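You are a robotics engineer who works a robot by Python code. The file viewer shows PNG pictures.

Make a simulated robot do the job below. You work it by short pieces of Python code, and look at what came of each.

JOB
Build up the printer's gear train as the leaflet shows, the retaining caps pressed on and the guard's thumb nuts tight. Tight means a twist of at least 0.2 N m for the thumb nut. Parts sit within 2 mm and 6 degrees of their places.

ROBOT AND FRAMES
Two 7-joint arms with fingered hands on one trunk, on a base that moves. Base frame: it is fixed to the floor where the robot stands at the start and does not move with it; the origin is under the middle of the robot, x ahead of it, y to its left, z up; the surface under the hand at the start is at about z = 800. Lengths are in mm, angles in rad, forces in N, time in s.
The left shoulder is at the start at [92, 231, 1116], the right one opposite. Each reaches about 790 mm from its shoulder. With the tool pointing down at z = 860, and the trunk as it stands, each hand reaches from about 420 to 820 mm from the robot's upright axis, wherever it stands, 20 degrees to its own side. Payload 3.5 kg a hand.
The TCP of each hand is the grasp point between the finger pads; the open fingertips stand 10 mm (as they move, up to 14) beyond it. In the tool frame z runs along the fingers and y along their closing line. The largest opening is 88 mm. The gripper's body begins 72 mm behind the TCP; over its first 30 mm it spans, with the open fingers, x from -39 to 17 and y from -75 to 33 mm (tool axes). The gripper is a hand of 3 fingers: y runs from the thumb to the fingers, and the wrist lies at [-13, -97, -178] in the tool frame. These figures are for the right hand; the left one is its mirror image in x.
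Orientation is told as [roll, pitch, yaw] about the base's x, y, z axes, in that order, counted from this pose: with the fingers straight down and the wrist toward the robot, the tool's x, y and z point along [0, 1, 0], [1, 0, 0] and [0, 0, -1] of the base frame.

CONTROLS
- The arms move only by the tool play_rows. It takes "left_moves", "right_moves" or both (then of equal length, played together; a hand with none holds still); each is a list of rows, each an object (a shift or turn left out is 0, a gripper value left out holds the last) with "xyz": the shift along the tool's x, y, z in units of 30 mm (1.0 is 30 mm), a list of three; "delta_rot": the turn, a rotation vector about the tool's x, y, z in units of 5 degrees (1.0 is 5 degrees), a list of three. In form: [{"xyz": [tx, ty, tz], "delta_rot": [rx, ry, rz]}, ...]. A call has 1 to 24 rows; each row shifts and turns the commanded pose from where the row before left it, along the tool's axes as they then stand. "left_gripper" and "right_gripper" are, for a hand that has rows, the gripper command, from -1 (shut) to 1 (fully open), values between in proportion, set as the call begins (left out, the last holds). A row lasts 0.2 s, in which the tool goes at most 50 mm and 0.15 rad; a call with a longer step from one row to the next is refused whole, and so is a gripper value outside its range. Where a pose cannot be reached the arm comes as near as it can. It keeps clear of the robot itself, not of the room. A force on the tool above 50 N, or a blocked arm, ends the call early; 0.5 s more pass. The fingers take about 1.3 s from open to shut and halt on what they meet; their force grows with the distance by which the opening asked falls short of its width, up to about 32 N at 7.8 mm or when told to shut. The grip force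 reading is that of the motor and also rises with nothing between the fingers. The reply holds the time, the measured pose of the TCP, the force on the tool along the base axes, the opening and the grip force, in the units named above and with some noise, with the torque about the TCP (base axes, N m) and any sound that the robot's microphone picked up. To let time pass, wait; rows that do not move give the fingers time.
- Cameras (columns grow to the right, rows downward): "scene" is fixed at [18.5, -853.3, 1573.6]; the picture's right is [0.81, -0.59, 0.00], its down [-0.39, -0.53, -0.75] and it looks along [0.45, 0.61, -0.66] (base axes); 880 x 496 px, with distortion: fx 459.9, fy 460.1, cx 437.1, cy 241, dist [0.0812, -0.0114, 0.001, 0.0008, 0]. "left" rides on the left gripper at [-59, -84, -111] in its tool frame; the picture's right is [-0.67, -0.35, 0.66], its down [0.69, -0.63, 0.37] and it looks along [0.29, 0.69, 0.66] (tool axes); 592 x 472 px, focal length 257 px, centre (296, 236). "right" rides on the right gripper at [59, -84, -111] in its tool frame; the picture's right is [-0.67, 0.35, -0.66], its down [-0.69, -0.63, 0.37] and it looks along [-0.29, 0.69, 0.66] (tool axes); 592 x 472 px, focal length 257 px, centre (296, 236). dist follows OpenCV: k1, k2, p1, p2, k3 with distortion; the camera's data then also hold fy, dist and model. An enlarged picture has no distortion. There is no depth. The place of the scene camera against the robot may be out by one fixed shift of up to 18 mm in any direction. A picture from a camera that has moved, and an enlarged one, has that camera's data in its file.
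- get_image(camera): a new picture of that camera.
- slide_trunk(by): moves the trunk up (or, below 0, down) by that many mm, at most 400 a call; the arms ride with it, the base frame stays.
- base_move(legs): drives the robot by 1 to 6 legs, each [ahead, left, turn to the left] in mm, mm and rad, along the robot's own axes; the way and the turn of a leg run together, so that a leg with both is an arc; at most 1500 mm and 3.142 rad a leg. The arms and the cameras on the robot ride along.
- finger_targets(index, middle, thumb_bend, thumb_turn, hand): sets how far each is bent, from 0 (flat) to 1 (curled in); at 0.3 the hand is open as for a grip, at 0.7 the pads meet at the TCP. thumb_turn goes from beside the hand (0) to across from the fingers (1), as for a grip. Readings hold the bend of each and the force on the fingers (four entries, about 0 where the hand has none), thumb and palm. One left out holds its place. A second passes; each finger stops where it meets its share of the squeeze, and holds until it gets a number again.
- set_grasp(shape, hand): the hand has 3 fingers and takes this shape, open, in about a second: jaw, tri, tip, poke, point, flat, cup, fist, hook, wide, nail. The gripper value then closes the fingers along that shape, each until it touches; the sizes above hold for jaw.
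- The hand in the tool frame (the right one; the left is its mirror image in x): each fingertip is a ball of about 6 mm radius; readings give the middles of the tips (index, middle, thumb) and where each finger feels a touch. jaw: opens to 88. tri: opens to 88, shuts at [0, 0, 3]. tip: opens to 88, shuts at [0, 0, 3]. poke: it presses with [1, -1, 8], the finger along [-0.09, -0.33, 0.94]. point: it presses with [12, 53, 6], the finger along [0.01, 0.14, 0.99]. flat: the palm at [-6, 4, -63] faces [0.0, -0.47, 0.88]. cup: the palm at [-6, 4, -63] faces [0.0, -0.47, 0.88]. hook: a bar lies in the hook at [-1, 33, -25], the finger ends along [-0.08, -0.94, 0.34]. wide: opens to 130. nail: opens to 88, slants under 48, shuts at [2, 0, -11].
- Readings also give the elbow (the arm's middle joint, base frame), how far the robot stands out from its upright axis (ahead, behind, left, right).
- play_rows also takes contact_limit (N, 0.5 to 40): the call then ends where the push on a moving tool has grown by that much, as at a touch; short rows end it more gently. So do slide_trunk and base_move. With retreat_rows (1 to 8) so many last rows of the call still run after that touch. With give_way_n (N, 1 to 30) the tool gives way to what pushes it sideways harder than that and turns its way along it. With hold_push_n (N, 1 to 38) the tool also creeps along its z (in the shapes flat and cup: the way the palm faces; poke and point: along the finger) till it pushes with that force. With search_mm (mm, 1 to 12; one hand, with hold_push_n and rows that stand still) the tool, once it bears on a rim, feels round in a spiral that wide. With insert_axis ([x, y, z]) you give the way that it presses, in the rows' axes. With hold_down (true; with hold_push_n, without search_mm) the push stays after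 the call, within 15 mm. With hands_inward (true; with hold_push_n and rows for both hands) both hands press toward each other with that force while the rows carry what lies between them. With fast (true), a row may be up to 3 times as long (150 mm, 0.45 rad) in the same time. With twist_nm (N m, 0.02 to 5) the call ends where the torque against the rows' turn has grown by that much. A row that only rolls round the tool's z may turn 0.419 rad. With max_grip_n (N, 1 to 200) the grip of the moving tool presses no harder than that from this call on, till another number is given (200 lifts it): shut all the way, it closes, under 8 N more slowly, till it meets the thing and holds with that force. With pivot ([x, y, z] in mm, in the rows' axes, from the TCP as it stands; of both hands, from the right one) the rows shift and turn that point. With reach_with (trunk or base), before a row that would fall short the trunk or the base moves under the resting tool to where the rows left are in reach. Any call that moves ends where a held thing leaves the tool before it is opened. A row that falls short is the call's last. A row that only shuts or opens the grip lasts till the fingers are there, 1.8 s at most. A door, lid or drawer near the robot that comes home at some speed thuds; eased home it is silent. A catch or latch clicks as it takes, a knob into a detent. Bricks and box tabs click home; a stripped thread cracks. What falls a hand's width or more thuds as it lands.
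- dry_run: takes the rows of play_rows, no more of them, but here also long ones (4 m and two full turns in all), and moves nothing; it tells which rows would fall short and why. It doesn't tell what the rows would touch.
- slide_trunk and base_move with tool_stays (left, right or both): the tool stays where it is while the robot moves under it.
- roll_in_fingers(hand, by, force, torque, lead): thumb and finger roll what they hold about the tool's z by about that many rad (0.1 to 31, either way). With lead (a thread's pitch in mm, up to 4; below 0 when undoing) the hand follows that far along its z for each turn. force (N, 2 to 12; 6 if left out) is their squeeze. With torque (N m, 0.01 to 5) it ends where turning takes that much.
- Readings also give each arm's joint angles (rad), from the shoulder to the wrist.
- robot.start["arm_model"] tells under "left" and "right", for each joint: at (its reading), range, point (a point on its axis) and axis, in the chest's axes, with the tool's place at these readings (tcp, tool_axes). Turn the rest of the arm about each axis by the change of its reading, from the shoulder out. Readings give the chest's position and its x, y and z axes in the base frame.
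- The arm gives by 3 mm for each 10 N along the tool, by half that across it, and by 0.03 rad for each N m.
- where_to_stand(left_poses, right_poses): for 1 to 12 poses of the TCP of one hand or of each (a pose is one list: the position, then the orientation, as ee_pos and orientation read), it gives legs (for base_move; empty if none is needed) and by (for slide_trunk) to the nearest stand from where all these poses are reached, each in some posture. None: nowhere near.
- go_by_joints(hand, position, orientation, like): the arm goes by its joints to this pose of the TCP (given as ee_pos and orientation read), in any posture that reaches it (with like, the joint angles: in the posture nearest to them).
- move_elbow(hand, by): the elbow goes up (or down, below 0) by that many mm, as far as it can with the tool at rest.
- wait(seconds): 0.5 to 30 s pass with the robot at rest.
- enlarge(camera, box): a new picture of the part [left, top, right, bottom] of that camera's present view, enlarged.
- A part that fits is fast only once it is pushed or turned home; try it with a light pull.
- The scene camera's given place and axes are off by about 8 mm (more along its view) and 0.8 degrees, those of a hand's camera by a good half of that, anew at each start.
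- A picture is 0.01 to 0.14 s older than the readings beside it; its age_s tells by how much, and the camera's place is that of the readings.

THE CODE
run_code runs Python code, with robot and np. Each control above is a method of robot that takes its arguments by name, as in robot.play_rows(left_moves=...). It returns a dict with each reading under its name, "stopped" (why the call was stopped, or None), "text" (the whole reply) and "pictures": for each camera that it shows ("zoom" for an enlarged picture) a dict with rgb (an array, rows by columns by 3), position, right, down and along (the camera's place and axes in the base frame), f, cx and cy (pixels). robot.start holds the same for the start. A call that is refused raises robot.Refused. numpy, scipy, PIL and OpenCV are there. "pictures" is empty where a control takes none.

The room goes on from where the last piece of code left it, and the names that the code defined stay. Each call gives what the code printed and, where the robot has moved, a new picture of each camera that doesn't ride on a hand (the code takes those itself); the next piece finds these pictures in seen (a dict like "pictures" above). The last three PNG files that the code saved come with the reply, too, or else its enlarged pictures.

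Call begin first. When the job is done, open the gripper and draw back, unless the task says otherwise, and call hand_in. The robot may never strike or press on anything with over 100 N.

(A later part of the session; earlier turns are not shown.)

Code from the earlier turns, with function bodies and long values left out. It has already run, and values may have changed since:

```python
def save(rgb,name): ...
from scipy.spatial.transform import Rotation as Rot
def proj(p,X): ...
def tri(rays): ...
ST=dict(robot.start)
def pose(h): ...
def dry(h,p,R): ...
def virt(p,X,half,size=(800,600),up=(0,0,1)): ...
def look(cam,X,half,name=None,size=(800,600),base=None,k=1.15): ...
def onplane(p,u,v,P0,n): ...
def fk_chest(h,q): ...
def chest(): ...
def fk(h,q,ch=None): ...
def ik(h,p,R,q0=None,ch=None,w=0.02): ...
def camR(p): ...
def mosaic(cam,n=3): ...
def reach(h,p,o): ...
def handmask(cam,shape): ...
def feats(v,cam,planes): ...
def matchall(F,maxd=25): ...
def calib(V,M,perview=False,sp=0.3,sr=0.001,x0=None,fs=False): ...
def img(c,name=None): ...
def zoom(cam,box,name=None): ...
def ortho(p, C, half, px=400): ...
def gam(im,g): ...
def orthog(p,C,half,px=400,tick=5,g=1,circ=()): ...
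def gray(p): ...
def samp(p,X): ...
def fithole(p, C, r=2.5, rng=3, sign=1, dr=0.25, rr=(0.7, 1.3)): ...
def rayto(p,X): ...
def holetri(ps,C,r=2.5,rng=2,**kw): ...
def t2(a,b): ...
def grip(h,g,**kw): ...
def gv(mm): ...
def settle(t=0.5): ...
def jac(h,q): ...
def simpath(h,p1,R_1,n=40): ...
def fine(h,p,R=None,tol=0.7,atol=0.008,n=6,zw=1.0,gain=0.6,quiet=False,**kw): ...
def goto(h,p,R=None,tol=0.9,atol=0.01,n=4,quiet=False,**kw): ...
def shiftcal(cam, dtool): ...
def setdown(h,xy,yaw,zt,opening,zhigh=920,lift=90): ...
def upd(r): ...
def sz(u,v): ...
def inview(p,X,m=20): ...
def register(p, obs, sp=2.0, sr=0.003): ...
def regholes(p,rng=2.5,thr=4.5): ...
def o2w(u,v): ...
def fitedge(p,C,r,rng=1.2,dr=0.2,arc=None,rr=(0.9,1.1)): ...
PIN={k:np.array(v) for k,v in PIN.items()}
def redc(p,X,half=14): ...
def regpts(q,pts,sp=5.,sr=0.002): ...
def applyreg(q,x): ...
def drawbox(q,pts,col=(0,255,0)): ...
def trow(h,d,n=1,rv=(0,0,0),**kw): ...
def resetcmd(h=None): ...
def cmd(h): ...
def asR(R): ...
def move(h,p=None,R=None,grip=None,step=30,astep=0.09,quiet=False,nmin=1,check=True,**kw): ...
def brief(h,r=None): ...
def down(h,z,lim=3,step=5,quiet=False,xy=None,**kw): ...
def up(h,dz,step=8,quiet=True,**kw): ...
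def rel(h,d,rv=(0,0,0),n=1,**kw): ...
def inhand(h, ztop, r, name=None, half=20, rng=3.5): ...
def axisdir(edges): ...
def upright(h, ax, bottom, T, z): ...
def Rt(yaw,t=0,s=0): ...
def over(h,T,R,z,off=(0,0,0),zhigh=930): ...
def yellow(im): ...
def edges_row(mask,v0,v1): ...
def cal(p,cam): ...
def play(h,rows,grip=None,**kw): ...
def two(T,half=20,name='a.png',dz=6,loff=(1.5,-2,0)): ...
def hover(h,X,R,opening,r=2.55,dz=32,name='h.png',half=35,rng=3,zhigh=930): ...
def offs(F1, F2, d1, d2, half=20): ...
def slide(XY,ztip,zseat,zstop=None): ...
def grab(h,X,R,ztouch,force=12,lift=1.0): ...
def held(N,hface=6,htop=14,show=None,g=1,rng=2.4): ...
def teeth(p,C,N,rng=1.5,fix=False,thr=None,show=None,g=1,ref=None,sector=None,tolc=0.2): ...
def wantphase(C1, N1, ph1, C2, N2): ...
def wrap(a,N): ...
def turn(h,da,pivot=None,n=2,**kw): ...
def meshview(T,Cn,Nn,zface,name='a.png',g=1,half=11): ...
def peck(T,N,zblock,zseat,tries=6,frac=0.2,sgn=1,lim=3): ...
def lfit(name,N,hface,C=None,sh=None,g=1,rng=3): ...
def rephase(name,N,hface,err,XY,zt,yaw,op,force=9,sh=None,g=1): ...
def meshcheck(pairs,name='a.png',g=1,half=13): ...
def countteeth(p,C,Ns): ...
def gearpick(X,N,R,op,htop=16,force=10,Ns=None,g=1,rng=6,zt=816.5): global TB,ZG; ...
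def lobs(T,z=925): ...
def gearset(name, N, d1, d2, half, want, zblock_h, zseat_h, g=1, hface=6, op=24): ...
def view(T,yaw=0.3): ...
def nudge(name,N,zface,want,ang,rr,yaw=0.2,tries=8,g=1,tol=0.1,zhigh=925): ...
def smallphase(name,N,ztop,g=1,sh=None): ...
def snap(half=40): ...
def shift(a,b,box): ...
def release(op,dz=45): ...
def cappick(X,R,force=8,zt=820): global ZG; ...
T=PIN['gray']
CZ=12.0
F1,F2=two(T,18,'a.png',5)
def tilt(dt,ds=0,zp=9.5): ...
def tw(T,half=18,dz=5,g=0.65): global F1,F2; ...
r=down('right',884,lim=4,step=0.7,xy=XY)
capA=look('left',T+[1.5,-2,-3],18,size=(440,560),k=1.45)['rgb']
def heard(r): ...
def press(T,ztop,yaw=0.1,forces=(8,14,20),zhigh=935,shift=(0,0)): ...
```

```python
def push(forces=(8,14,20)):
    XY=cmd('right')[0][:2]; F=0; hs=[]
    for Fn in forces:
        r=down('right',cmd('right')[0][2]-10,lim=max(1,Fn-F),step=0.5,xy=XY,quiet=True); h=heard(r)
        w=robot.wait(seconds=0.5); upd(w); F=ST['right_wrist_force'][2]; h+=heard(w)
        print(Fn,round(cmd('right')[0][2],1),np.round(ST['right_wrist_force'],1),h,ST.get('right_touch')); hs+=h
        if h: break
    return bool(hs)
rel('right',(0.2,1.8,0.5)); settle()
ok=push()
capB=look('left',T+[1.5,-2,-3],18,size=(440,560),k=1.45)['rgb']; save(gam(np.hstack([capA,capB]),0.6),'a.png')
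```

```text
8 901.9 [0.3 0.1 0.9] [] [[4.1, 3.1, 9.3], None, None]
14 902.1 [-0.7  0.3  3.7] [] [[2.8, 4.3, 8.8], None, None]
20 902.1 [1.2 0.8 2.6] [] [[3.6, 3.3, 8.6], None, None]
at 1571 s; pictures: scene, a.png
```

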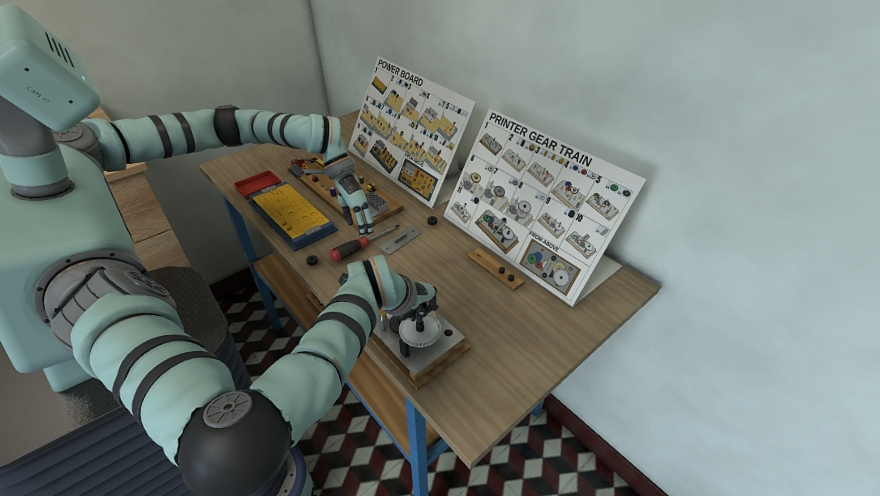

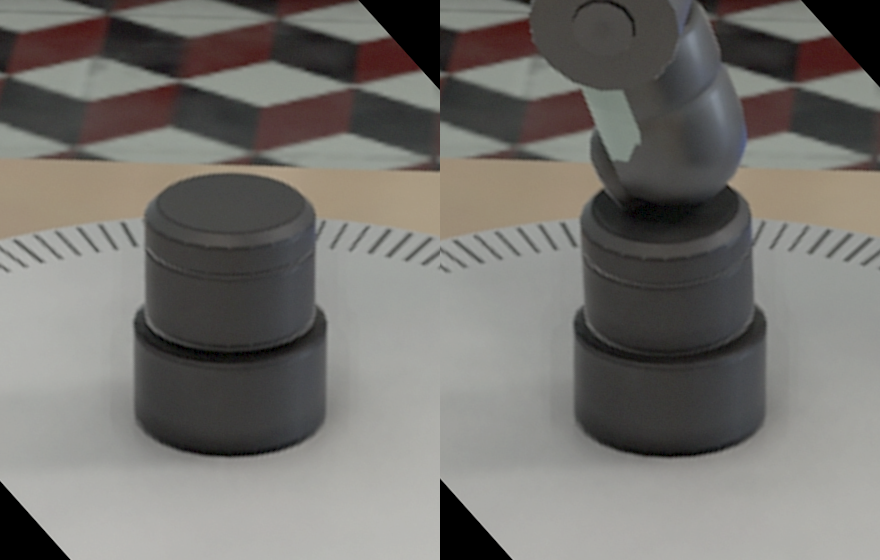

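```python
def push(fmax=25,step=1.0,n=14):
    hs=[]
    for i in range(n):
        r=rel('right',(0,0,-step),n=2); h=heard(r) if r else []
        w=robot.wait(seconds=0.5); upd(w); F=ST['right_wrist_force']; h+=heard(w)
        print(round(cmd('right')[0][2],1),round(pose('right')[0][2],1),np.round(F,1),h,ST.get('right_touch')); hs+=h
        if h or F[2]>fmax or np.hypot(F[0],F[1])>9: break
    return bool(hs)
ok=push(22)
capB=look('left',T+[1.5,-2,-3],18,size=(440,560),k=1.45)['rgb']; save(gam(np.hstack([capA,capB]),0.6),'a.png')
```

```text
901.1 901.2 [ 0.7 -0.8  5. ] [] [[2.8, 2.6, 9.4], None, None]
900.1 901.4 [ 0.8 -0.3  6.9] [] [[2.8, 1.9, 8.1], None, None]
899.1 901.1 [-0.1 -1.8  6.2] [] [[2.1, 2.3, 8.3], None, None]
898.1 901.6 [-1.  -0.5 10.9] [] [[1.4, 2.5, 8.8], None, None]
897.1 901.3 [-1.1 -0.7 14.2] [] [[2.3, 2.5, 8.1], None, None]
896.1 901.6 [-1.4 -2.  17.9] [] [[1.5, 2.5, 9.5], None, None]
  (cmd reset) [ 0.68 -0.02 -6.  ]
901.1 901.1 [-1.7 -2.  18.2] [] [[0.9, 2.1, 8.8], None, None]
900.1 901.4 [-2.1 -3.2 22.1] [] [[0.7, 2.7, 7.9], None, None]
at 1581 s; pictures: scene, a.png
```

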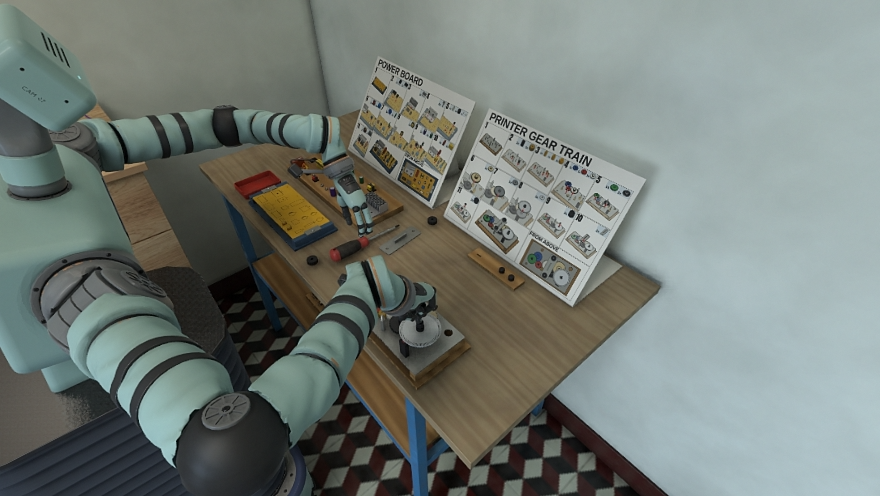

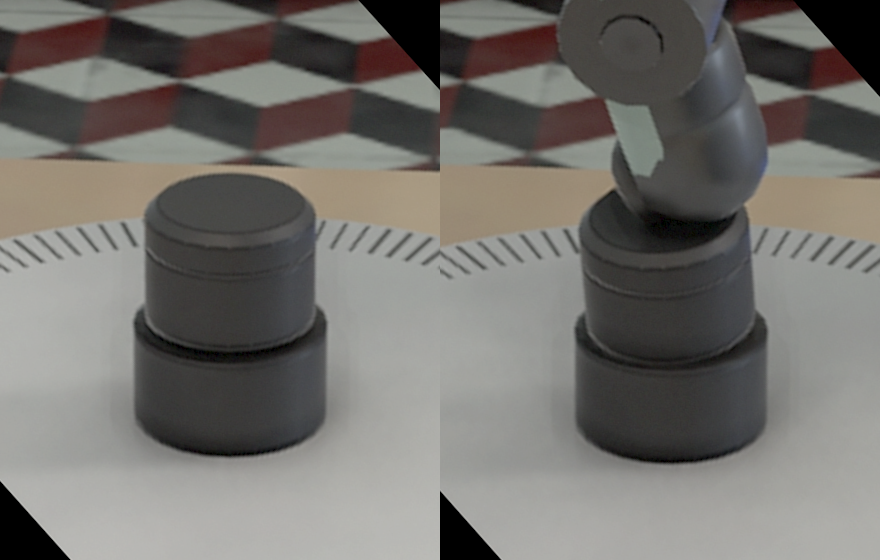

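```python
rel('right',(0,0,8),n=4); rel('right',(0,0,14),n=3); settle(); resetcmd(); brief('right')
capB=look('left',T+[1.5,-2,-3],18,size=(440,560),k=1.45)['rgb']; capC=look('right',T+[0,0,-3],18,size=(440,560),k=1.45)['rgb']; save(gam(np.hstack([capA,capB,capC]),0.6),'a.png')
```

```text
right pos=[ 317.1 -402.2  913.8] cmd=[ 317.1 -402.2  913.8] o=[0.0, -0.001, 0.101] F=[-0.9 -0.1  0.2] open=0.0 gf=0.1 q=[ 0.7  1.8 -0.7  2.2  1.4 -1.   1.1] stop=None
at 1584 s; pictures: scene, a.png
```

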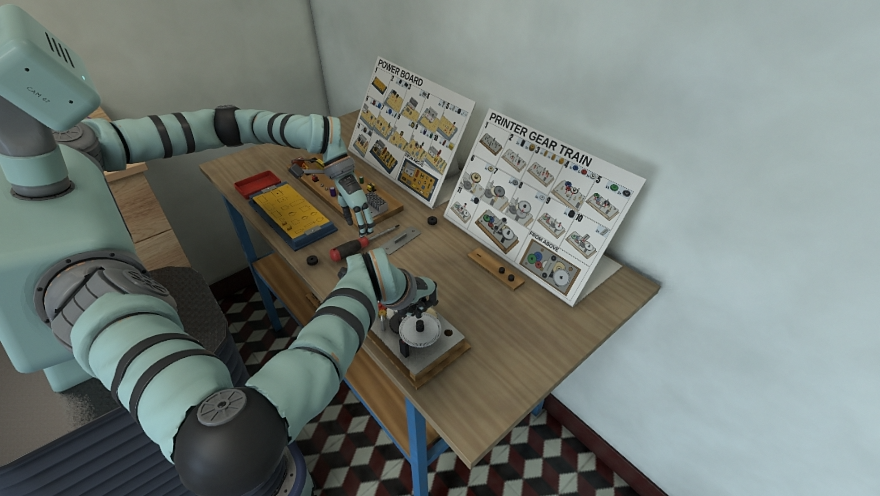

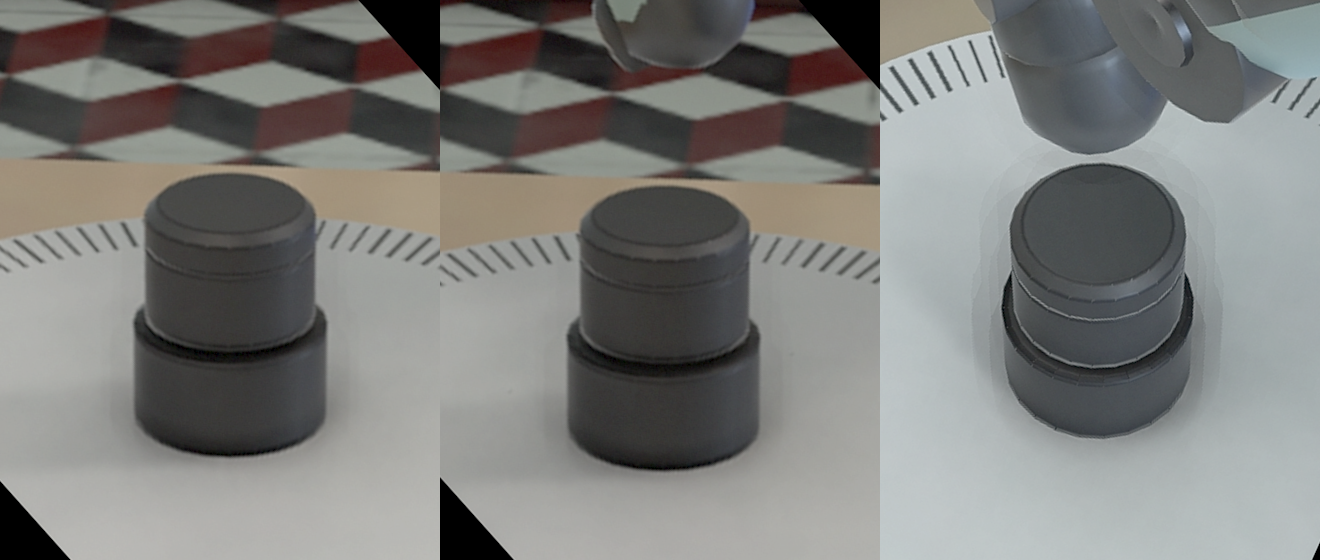

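```python
up('right',22,step=8)
upd(robot.set_grasp(shape='tri',hand='right')); grip('right',gv(22))
R_=Rt(0.2,-0.04)
move('right',[T[0],T[1],915],R_,quiet=True); settle()
r=down('right',893,lim=2,step=2); settle()
grip('right',-1,max_grip_n=8); settle(); brief('right'); tw(T,18,0)
for i in range(4):
    rel('right',(0,0,0.6),n=2); upd(robot.wait(seconds=0.5)); print(np.round(ST['right_wrist_force'],1),pose('right')[0])
    if ST['right_wrist_force'][2]<-3.5: break
capB=look('left',T+[1.5,-2,-3],18,size=(440,560),k=1.45)['rgb']; save(gam(np.hstack([capA,capB]),0.6),'b.png')
```

```text
right pos=[ 317.4 -401.   893.6] cmd=[ 317.  -401.1  893.2] o=[-0.003, -0.037, 0.201] F=[ 0.1  0.6 -0.2] open=23.3 gf=0.0 q=[ 0.7  1.8 -0.7  2.2  1.4 -0.8  1. ] stop=None
right pos=[ 317.4 -400.7  893.8] cmd=[ 317.  -401.1  893.2] o=[-0.001, -0.037, 0.199] F=[0.5 0.2 0.2] open=7.6 gf=6.1 q=[ 0.7  1.8 -0.7  2.2  1.4 -0.8  1. ] stop=None
[-0.9  1.1  0.5] [ 317.3 -400.7  893.8]
[-1.   1.5 -0.5] [ 316.1 -402.1  895.1]
[ 0.4 -0.6  0.1] [ 315.7 -401.9  895.3]
[ 0.8 -0.5  0.7] [ 316.9 -401.6  895.7]
at 1599 s; pictures: scene, a.png, b.png
```

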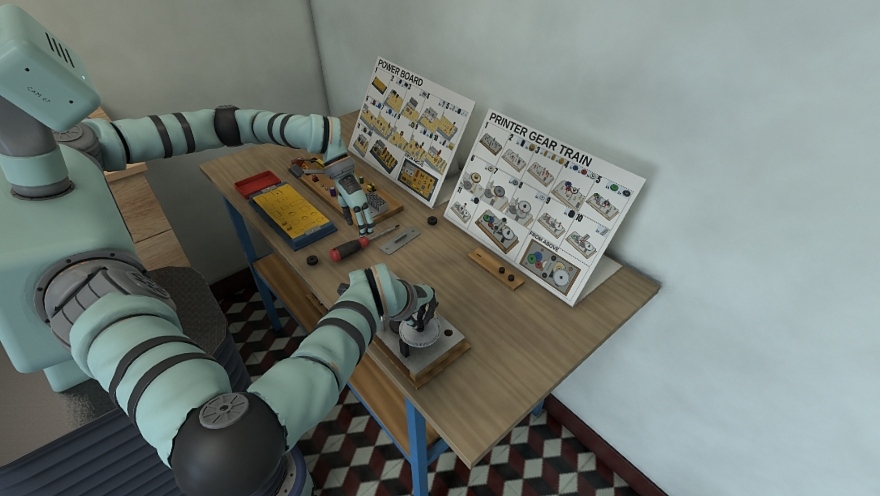

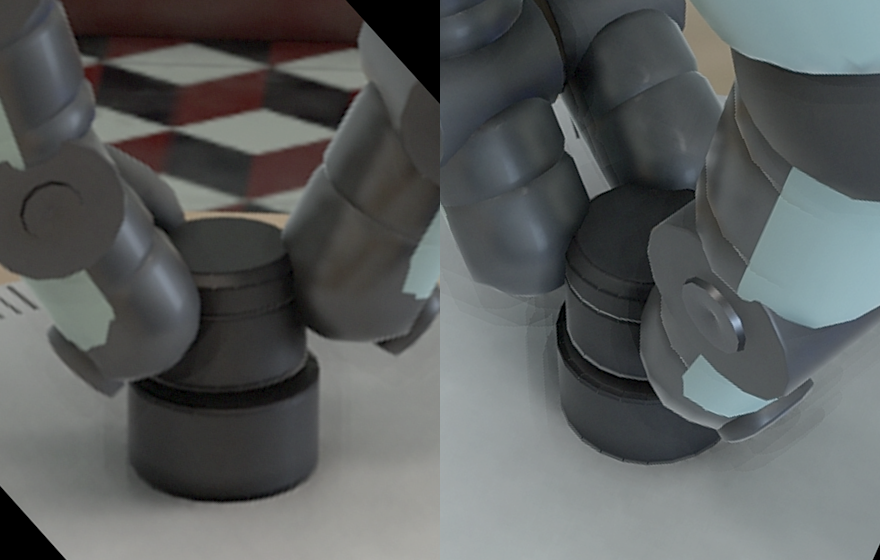

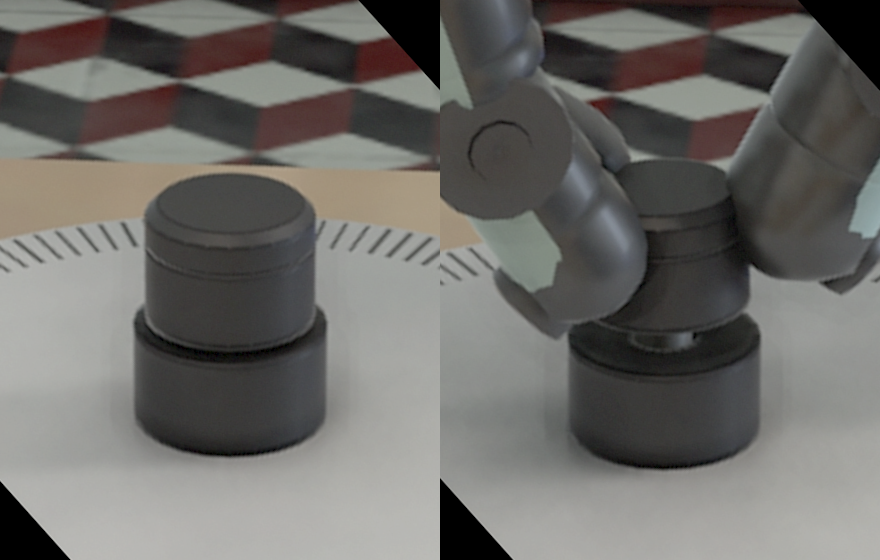

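```python
rel('right',(0,0,-2.4),n=4); settle()
release(18,dz=25)
upd(robot.set_grasp(shape='poke',hand='right'))
move('right',[315.8,-401.6,915],Rt(0.1,0),quiet=True)
r=down('right',903.5,lim=2,step=2); settle(); tw(T,18,4)
```

```text
right pos=[ 315.3 -401.   902.6] cmd=[ 315.8 -401.6  903.5] o=[0.003, -0.008, 0.104] F=[-0.6  0.   0.3] open=0.1 gf=0.1 q=[ 0.7  1.8 -0.7  2.2  1.4 -1.   1.1] stop=None
at 1609 s; pictures: scene, a.png
```

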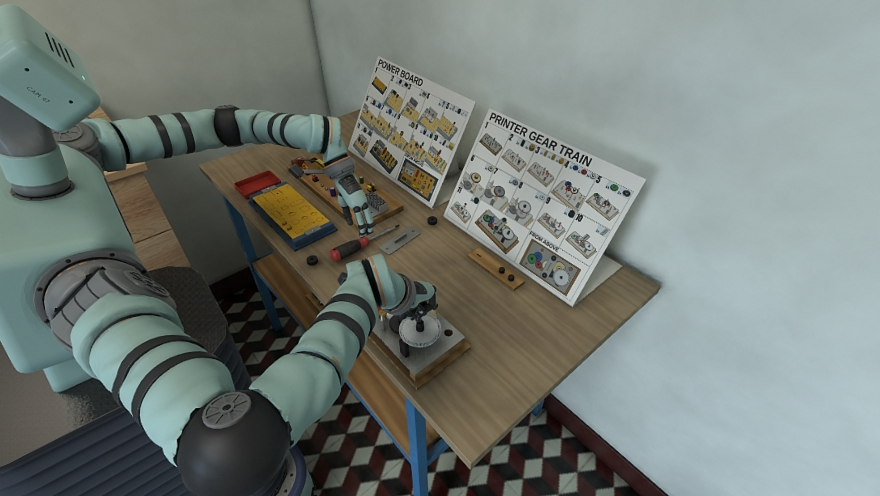

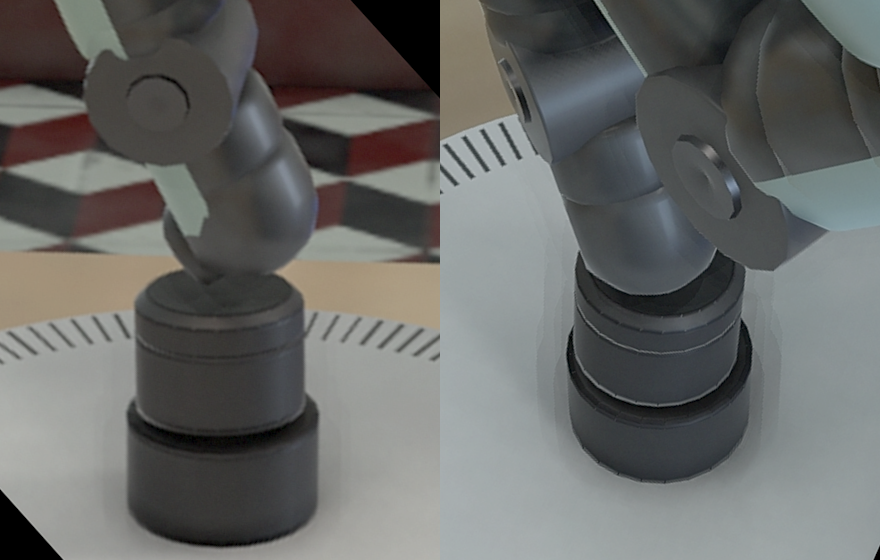

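```python
o=offs(F1,F2,18,-15,18); rel('right',(-o[0],-o[1],0)); settle()
def rawrel(d,n=2,h='right',**kw):
    R=pose(h)[1]; v=R.T@np.array(d,float)/30/n
    r=robot.play_rows(**{h+'_moves':[{'xyz':list(map(float,v))}]*n},**kw); upd(r); return r
def push(T,zc,fmax=33,step=1.2,n=16,pics=True):
    hs=[]; ims=[]; lat=np.zeros(2); tot=0
    for i in range(n):
        r=rawrel([lat[0],lat[1],-step]); h=heard(r); tot+=step
        w=robot.wait(seconds=0.5); upd(w); F=np.array(ST['right_wrist_force']); h+=heard(w)
        print(i,round(pose('right')[0][2],1),np.round(F,1),h,ST.get('right_touch'),r['stopped']); hs+=h
        lat=np.clip(F[:2]*0.13,-0.5,0.5)*(F[2]>3)
        if pics and F[2]>3: ims.append(look('left',np.array([T[0]+1.5,T[1]-2,zc]),12,size=(220,330),k=1.6)['rgb'])
        if h or F[2]>fmax or np.hypot(F[0],F[1])>9 or r['stopped']: break
    if ims:
        ims=ims[-10:]
        while len(ims)%5: ims.append(ims[0]*0)
        save(gam(np.vstack([np.hstack(ims[i:i+5]) for i in range(0,len(ims),5)]),0.6),'a.png')
    return bool(hs),tot
ok,tot=push(T,884)
```

```text
offset [-1.8   2.22]
0 903.0 [0.1 0.2 0. ] [] None None
1 902.8 [-0.4 -1.1 -0.7] [] None None
2 901.4 [-0.2  0.5  2.3] [] [[4.2, 3.3, 8.8], None, None] None
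3 901.1 [-0.1 -0.8  6.8] [] [[3.9, 3.2, 9.3], None, None] None
4 901.4 [-0.3  0.   7.7] [] [[3.8, 3.0, 7.6], None, None] None
5 901.2 [-0.1 -0.2 11.9] [] [[4.1, 4.3, 9.4], None, None] None
6 902.3 [-0.9  0.3 14.1] [] [[3.4, 3.0, 8.7], None, None] None
7 902.3 [ 1.   0.3 14.8] [] [[4.6, 2.6, 9.6], None, None] None
8 902.2 [-0.1 -0.3 17.6] [] [[4.3, 3.3, 9.4], None, None] None
9 901.8 [-0.8  0.2 19.1] [] [[4.4, 2.6, 8.4], None, None] None
10 902.4 [-0.6 -1.4 23. ] [] [[4.3, 3.3, 9.6], None, None] None
11 899.4 [-0.1 -1.7 23.5] [] [[3.2, 4.6, 7.9], None, None] None
12 902.3 [ 1.1 -1.5 28.2] [] [[4.2, 2.0, 8.2], None, None] None
13 901.3 [ 5.5 -1.6 30.7] [] [[3.6, 0.4, 8.3], None, None] None
14 899.6 [ 5.4 -2.7 29.6] [] [[4.2, 1.5, 7.1], None, None] None
15 901.3 [ 1.4 -1.2 33.5] [] [[3.8, 0.7, 8.2], None, None] None
at 1630 s; pictures: scene, a.png
```

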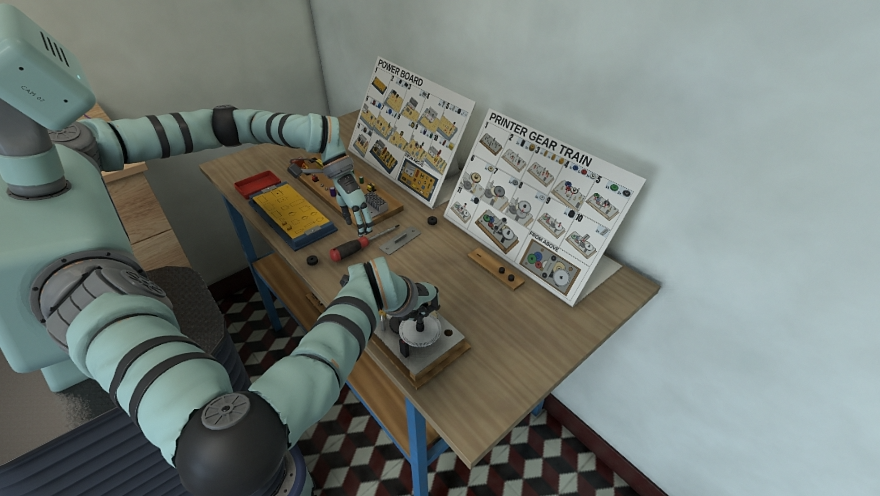

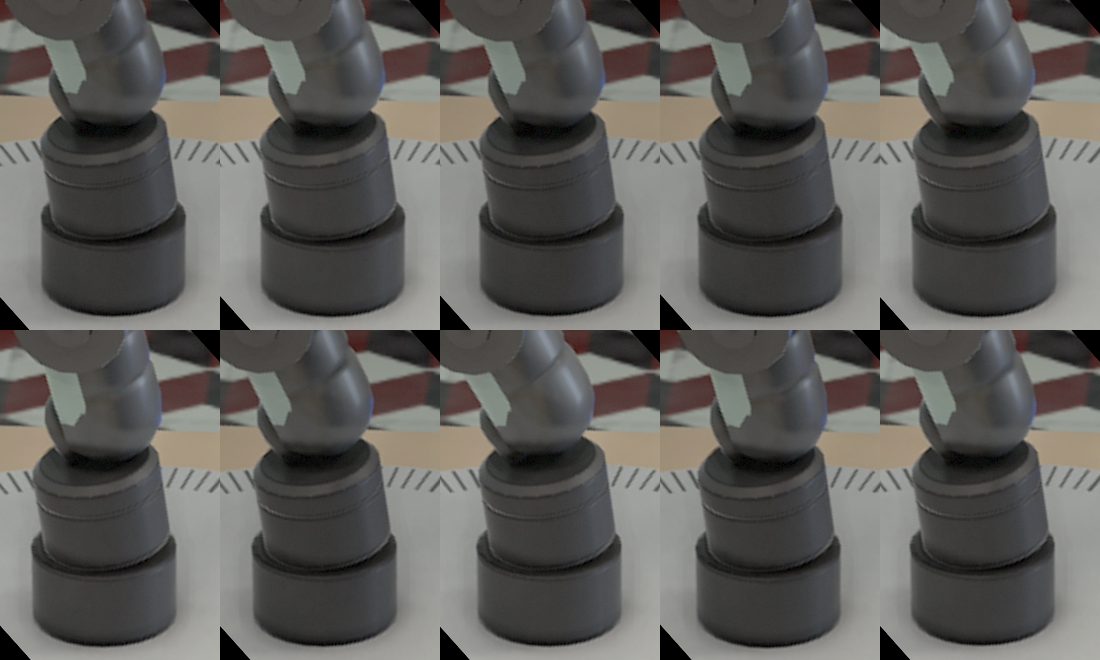

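```python
rawrel([0,0,tot+1],n=6); settle(); resetcmd(); brief('right')
rawrel([-3.0,-1.0,0]); settle()
def load(Fz,step=1.0,n=25):
    tot=0; hs=[]
    for i in range(n):
        r=rawrel([0,0,-step]); h=heard(r); tot+=step
        w=robot.wait(seconds=0.5); upd(w); F=np.array(ST['right_wrist_force']); h+=heard(w); hs+=h
        if h or F[2]>Fz or np.hypot(F[0],F[1])>9 or r['stopped']: break
    print('load',tot,pose('right')[0],np.round(F,1),hs,ST.get('right_touch'),r['stopped']); return tot
tot=load(6); tw(T,14,0)
```

```text
right pos=[ 318.  -404.8  903.9] cmd=[ 318.  -404.8  903.9] o=[0.0, -0.002, 0.104] F=[-0.5  0.4 -0.5] open=0.1 gf=0.0 q=[ 0.7  1.7 -0.7  2.2  1.4 -1.   1.1] stop=None
load 6.0 [ 314.2 -405.4  901.3] [-1.4 -1.4  9.5] ['heard: snap'] [[4.5, 1.9, 9.0], None, None] None
at 1642 s; pictures: scene, a.png
```

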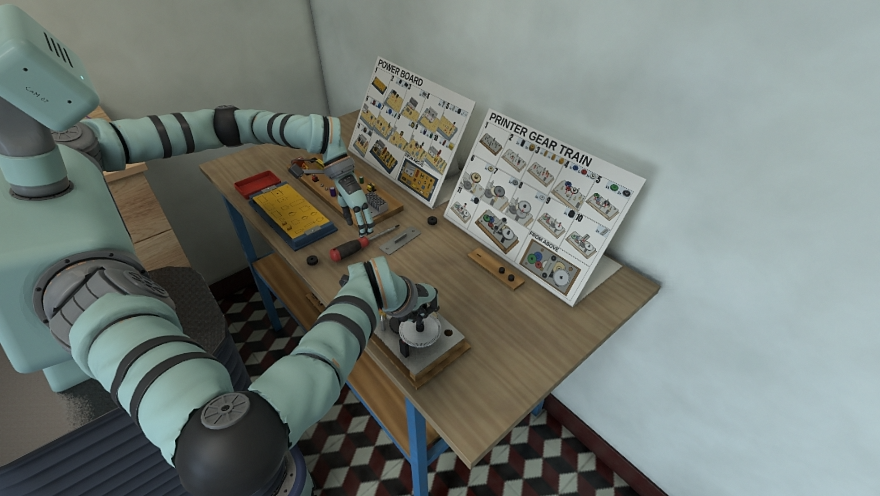

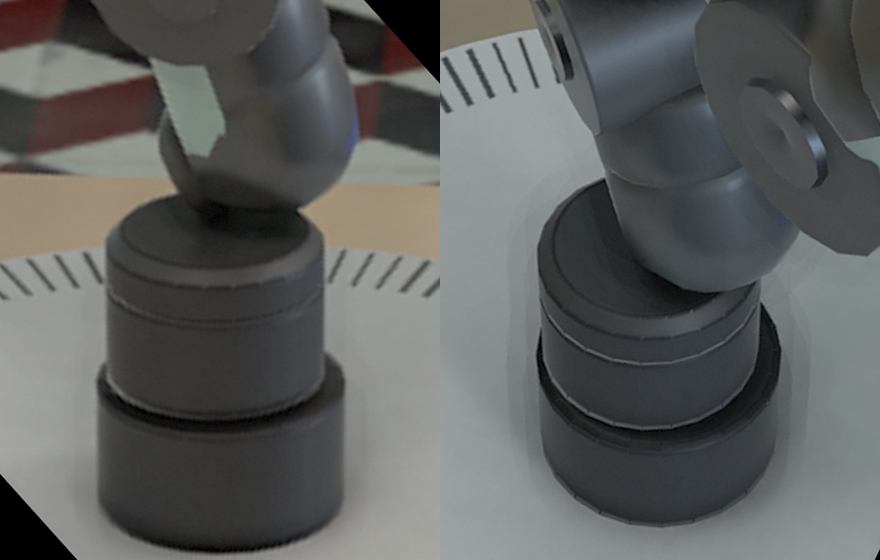

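```python
rawrel([0,0,8],n=4); rawrel([0,0,16],n=3); settle(); resetcmd()
tw(T,18,-3)
up('right',935-cmd('right')[0][2],step=10)
R_=Rt(0.4,-0.09)
f,im=cappick((591.0,-339),R_); save(im,'b.png')
```

```text
hover [ 591.84 -348.41  849.23] None
(array([ 590.75, -339.5 ,  816.5 ]), np.float64(6.95125), np.float32(4.3619747))
at 1660 s; pictures: scene, a.png, b.png
```

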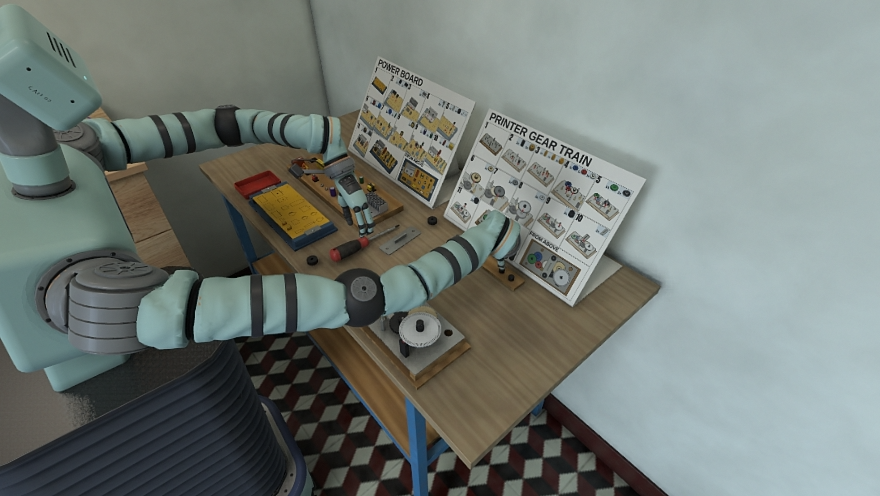

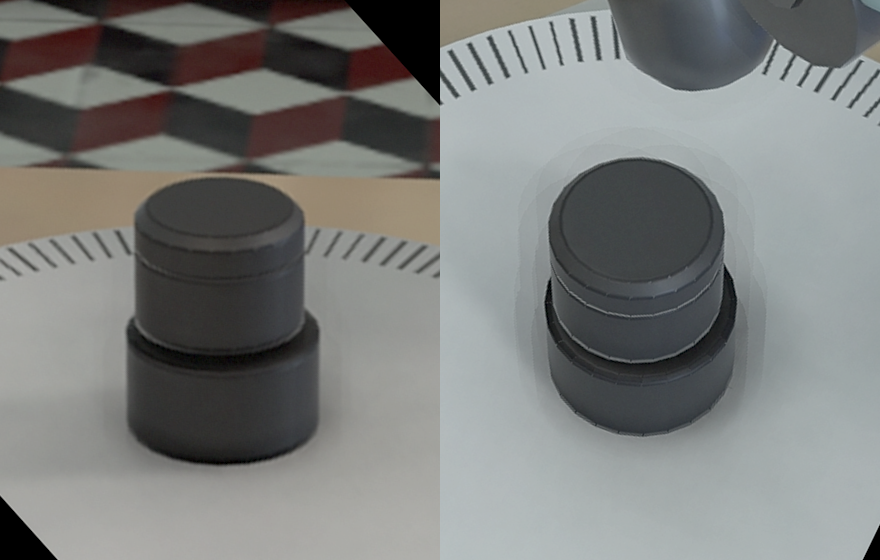

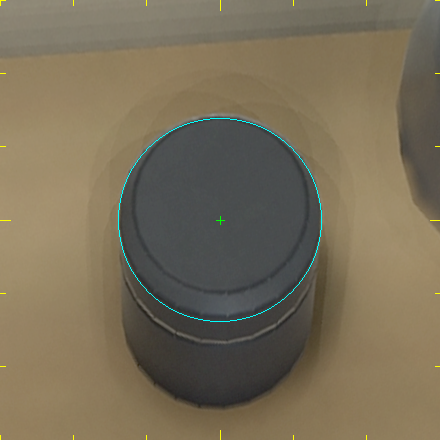

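```python
move('left',[365,-65,935],[0,0,-1.45],step=15,quiet=True)
grab('right',f[0],R_,819,force=8,lift=0.3); ZG=cmd('right')[0][2]
r=up('right',18,step=3,contact_limit=4); assert not r['stopped']
T=PIN['red']; R_=Rt(0.3,-0.15,-0.02)
up('right',935-cmd('right')[0][2],step=10)
XY=T[:2]+[-2.0,0.8]
move('right',[*XY,935],R_,step=18,quiet=True)
down('right',T[2]+CZ+9,lim=2,step=4,xy=XY); settle()
tw(T)
```

```text
touch 818.8000488116995 [None, None, [-0.8, -20.0, 9.9]]
right pos=[ 589.4 -340.   819.7] cmd=[ 590.8 -339.6  819.1] o=[0.003, -0.088, 0.399] F=[-0.2 -0.2  0. ] open=6.6 gf=8.4 q=[ 1.3  0.7 -0.7  0.6  1.6 -1.  -0.2] stop=None
[[7.7, 7.1, 2.9], [-6.8, 9.0, 2.4], [0.9, -9.5, 1.6]] [[4.0, 4.5, 3.0], [-4.2, 7.1, 3.1], [0.3, -6.3, 2.7]]
right pos=[ 297.3 -276.1  868.9] cmd=[ 297.  -276.1  869. ] o=[-0.02, -0.153, 0.305] F=[ 0.3  1.2 -0.1] open=5.5 gf=8.1 q=[ 0.7  1.4 -0.7  2.4  1.  -1.2  1.3] stop=None
at 1688 s; pictures: scene, a.png
```

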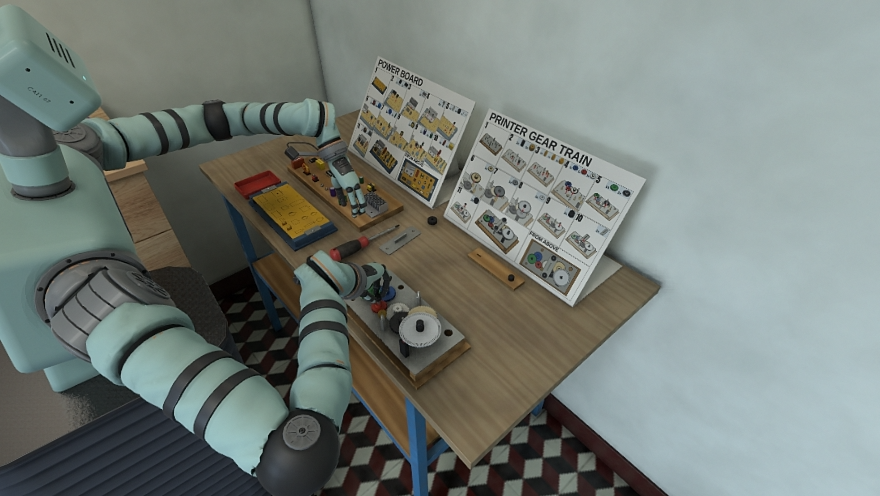

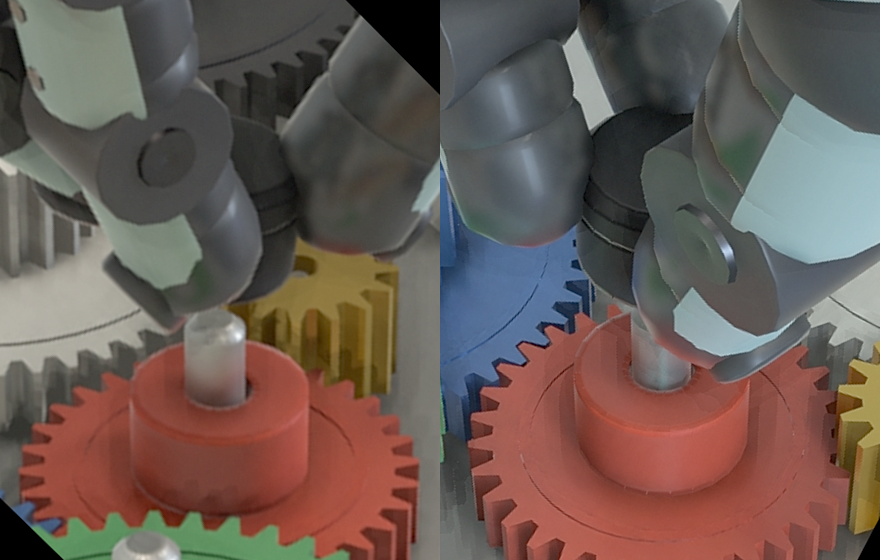

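```python
o=offs(F1,F2,-6,5,18)*0.8
p=cmd('right')[0].copy(); p[:2]-=o; p[2]=T[2]+CZ+5
move('right',p,quiet=True); settle(); XY=cmd('right')[0][:2]
r=down('right',T[2]+2,lim=4,step=0.7,xy=XY); tw(T,18,0)
```

```text
offset [ 0.51 -0.52]
right pos=[ 298.5 -275.8  857.2] cmd=[ 296.6 -275.7  857.2] o=[-0.02, -0.153, 0.305] F=[0.5 0.3 1.9] open=5.8 gf=7.7 q=[ 0.6  1.3 -0.7  2.4  0.9 -1.2  1.3] stop=stopped in row 16 (right hand): the force on the tool changed by as much as
at 1693 s; pictures: scene, a.png
```

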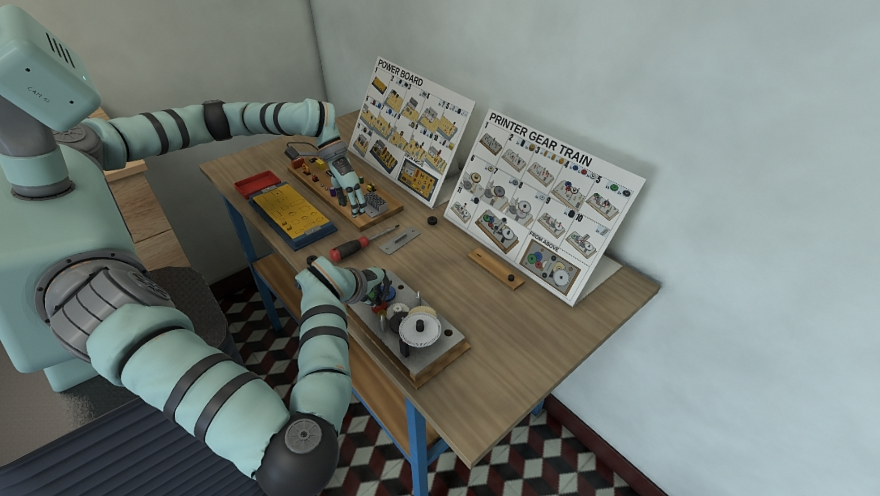

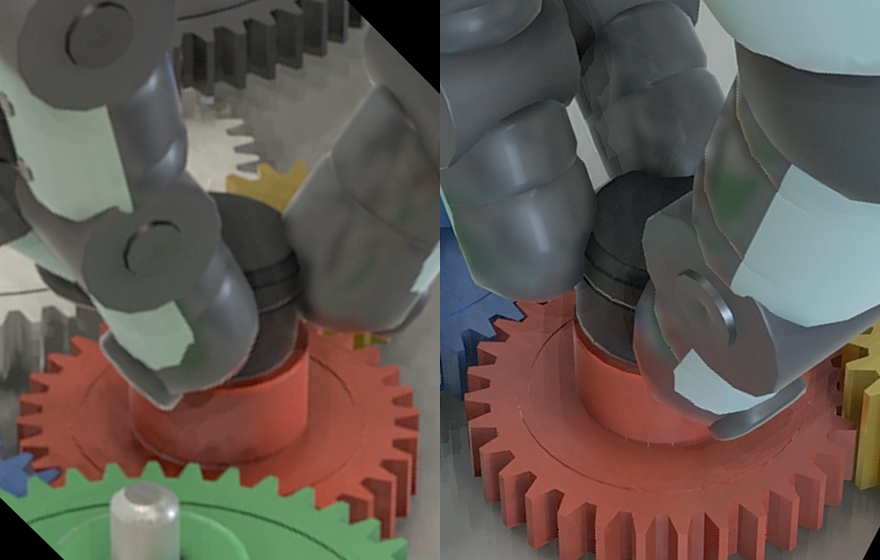

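```python
release(17,dz=30)
up('right',920-cmd('right')[0][2],step=10)
upd(robot.set_grasp(shape='poke',hand='right'))
def pokeover(T,yaw=0.1,gap=3):
    R=Rt(yaw,0); XY=T[:2]-(R@np.array([3.7,3.0,0]))[:2]
    move('right',[*XY,cmd('right')[0][2]],R,quiet=True)
    r=down('right',T[2]+16+12,lim=2,step=5,xy=XY,quiet=True); assert not r['stopped']
    r=down('right',T[2]+16+gap,lim=2,step=2,xy=XY); settle(); tw(T,14,3)
pokeover(T)
```

```text
right pos=[ 296.6 -280.9  865.9] cmd=[ 296.4 -280.9  867. ] o=[0.002, -0.005, 0.1] F=[-0.5  0.4 -0.2] open=0.0 gf=0.0 q=[ 0.8  1.3 -0.7  2.4  1.2 -1.5  1.6] stop=None
at 1705 s; pictures: scene, a.png
```

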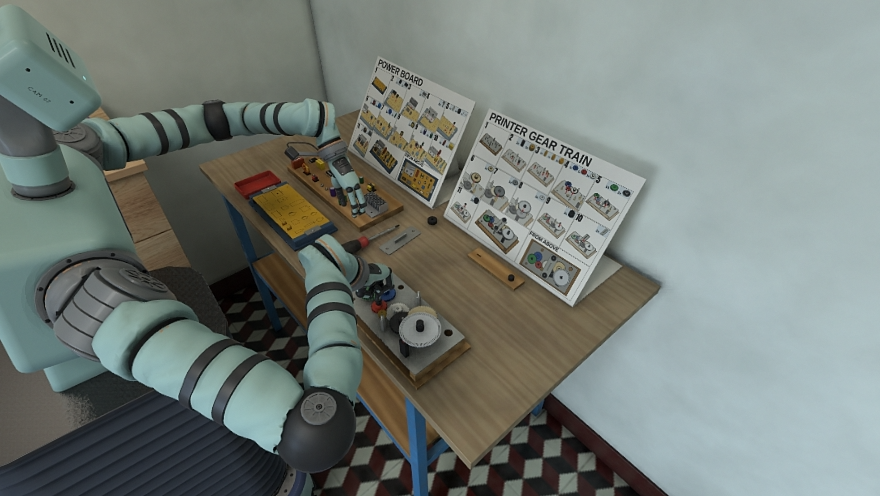

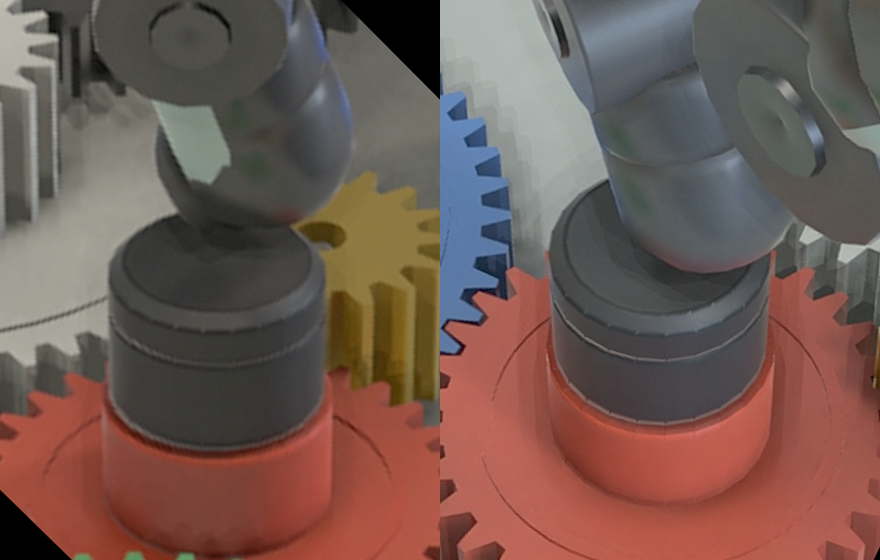

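```python
rawrel([-0.2,-0.3,0],n=1)
tot=load(11.5); tw(T,14,0)
```

```text
load 5.0 [ 296.5 -280.5  863.8] [-1.5 -0.2  8.8] ['heard: snap'] [[3.0, 2.3, 8.5], None, None] None
at 1712 s; pictures: scene, a.png
```

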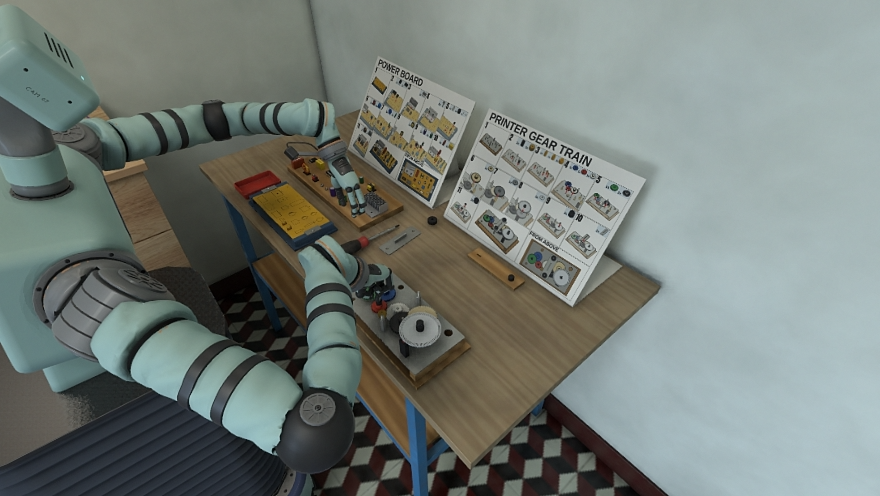

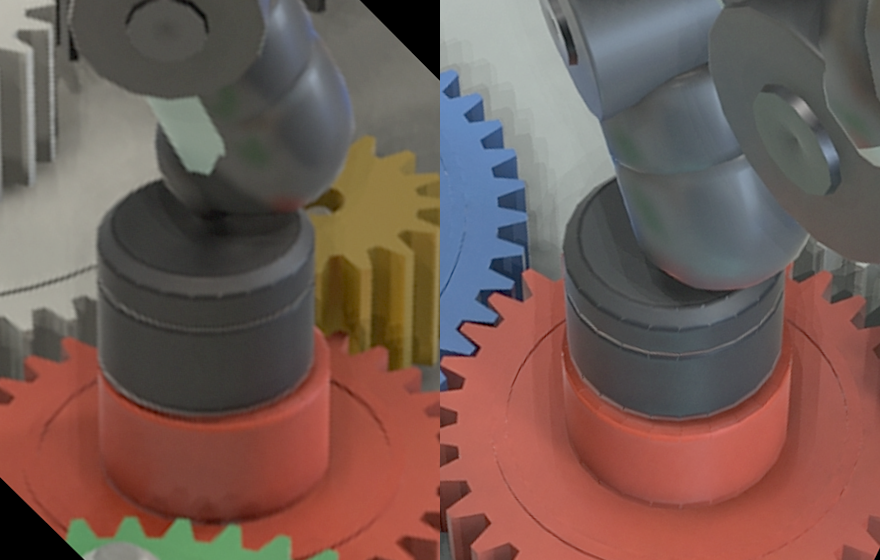

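```python
rawrel([0,0,8],n=4); rawrel([0,0,16],n=3); settle(); resetcmd()
up('right',935-cmd('right')[0][2],step=10)
R_=Rt(0.4,-0.09)
f,im=cappick((591.5,-369.5),R_); save(im,'b.png')
assert f[2]>3.5 and abs(f[1]-6.95)<0.15
grab('right',f[0],R_,819,force=8,lift=0.3); ZG=cmd('right')[0][2]
r=up('right',18,step=3,contact_limit=4); assert not r['stopped']
T=PIN['green']; R_=Rt(0.3,-0.15,-0.02)
up('right',935-cmd('right')[0][2],step=10)
XY=T[:2]+[-2.2,1.0]
move('right',[*XY,935],R_,step=18,quiet=True)
down('right',T[2]+CZ+9,lim=2,step=4,xy=XY); settle()
tw(T)
```

```text
hover [ 592.31 -379.26  849.6 ] None
(array([ 591.95, -369.2 ,  816.5 ]), np.float64(6.95125), np.float32(4.2980576))
touch 818.6894922604808 [None, None, [-4.6, -19.6, 9.2]]
right pos=[ 590.5 -369.6  818.3] cmd=[ 592.  -369.3  819. ] o=[0.002, -0.087, 0.401] F=[-3.8 -0.8  0. ] open=5.8 gf=8.1 q=[ 1.3  0.6 -0.5  0.4  1.6 -1.  -0.4] stop=None
[[7.0, 3.8, 3.4], [-7.3, 3.0, 1.2], [-0.2, -15.9, 2.3]] [[5.0, 1.4, 2.7], [-5.0, -0.8, 1.3], [-2.1, -15.0, 5.8]]
right pos=[ 299.6 -233.5  878. ] cmd=[ 300.4 -232.9  877.8] o=[-0.018, -0.146, 0.307] F=[ 0.1 -0.7  0. ] open=6.3 gf=5.6 q=[ 0.8  1.2 -0.7  2.4  1.1 -1.5  1.4] stop=None
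at 1762 s; pictures: scene, b.png, a.png
```

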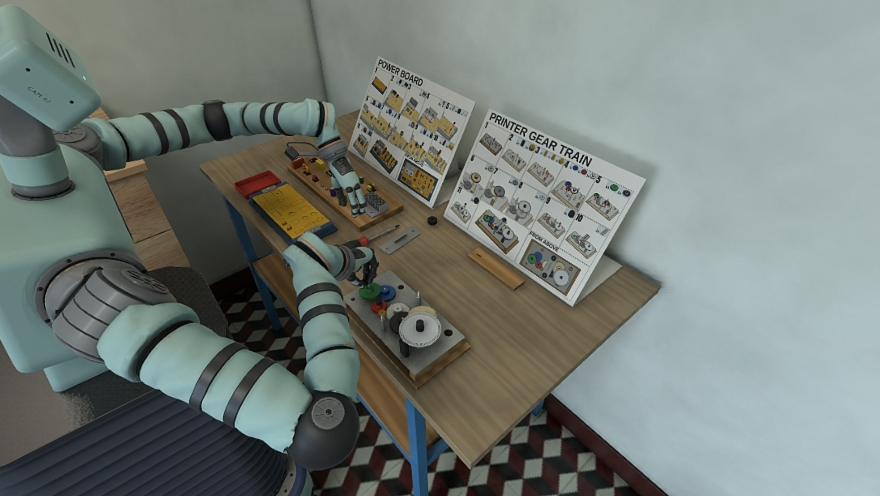

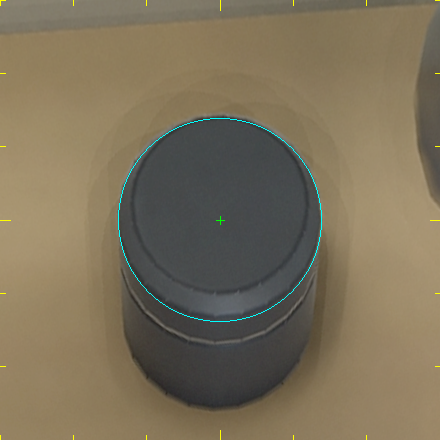

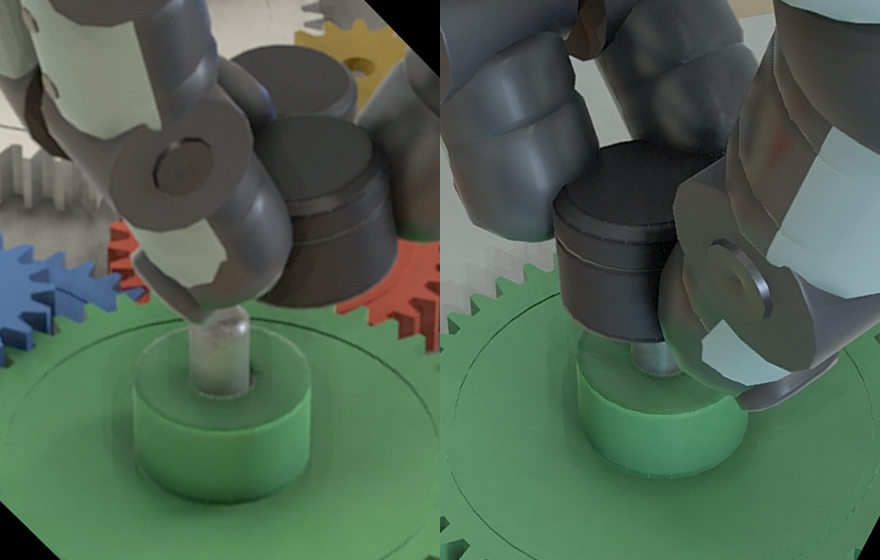

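```python
o=offs(F1,F2,88,-10,18)*0.95
p,R=cmd('right'); R2=R@Rot.from_rotvec([-0.07,0,0]).as_matrix(); c=np.array([0,-7,9.5]); p=p+R@c-R2@c; p[:2]-=o; p[2]+=0.5
move('right',p,R2,step=3); settle(); tw(T)
```

```text
offset [-7.33  2.38]
right pos=[ 304.9 -235.9  880.1] cmd=[ 306.7 -235.3  878.7] o=[-0.016, -0.217, 0.308] F=[ 0.1 -0.6  0.1] open=6.3 gf=5.5 q=[ 0.7  1.2 -0.7  2.4  1.  -1.4  1.4] stop=None
at 1763 s; pictures: scene, a.png
```

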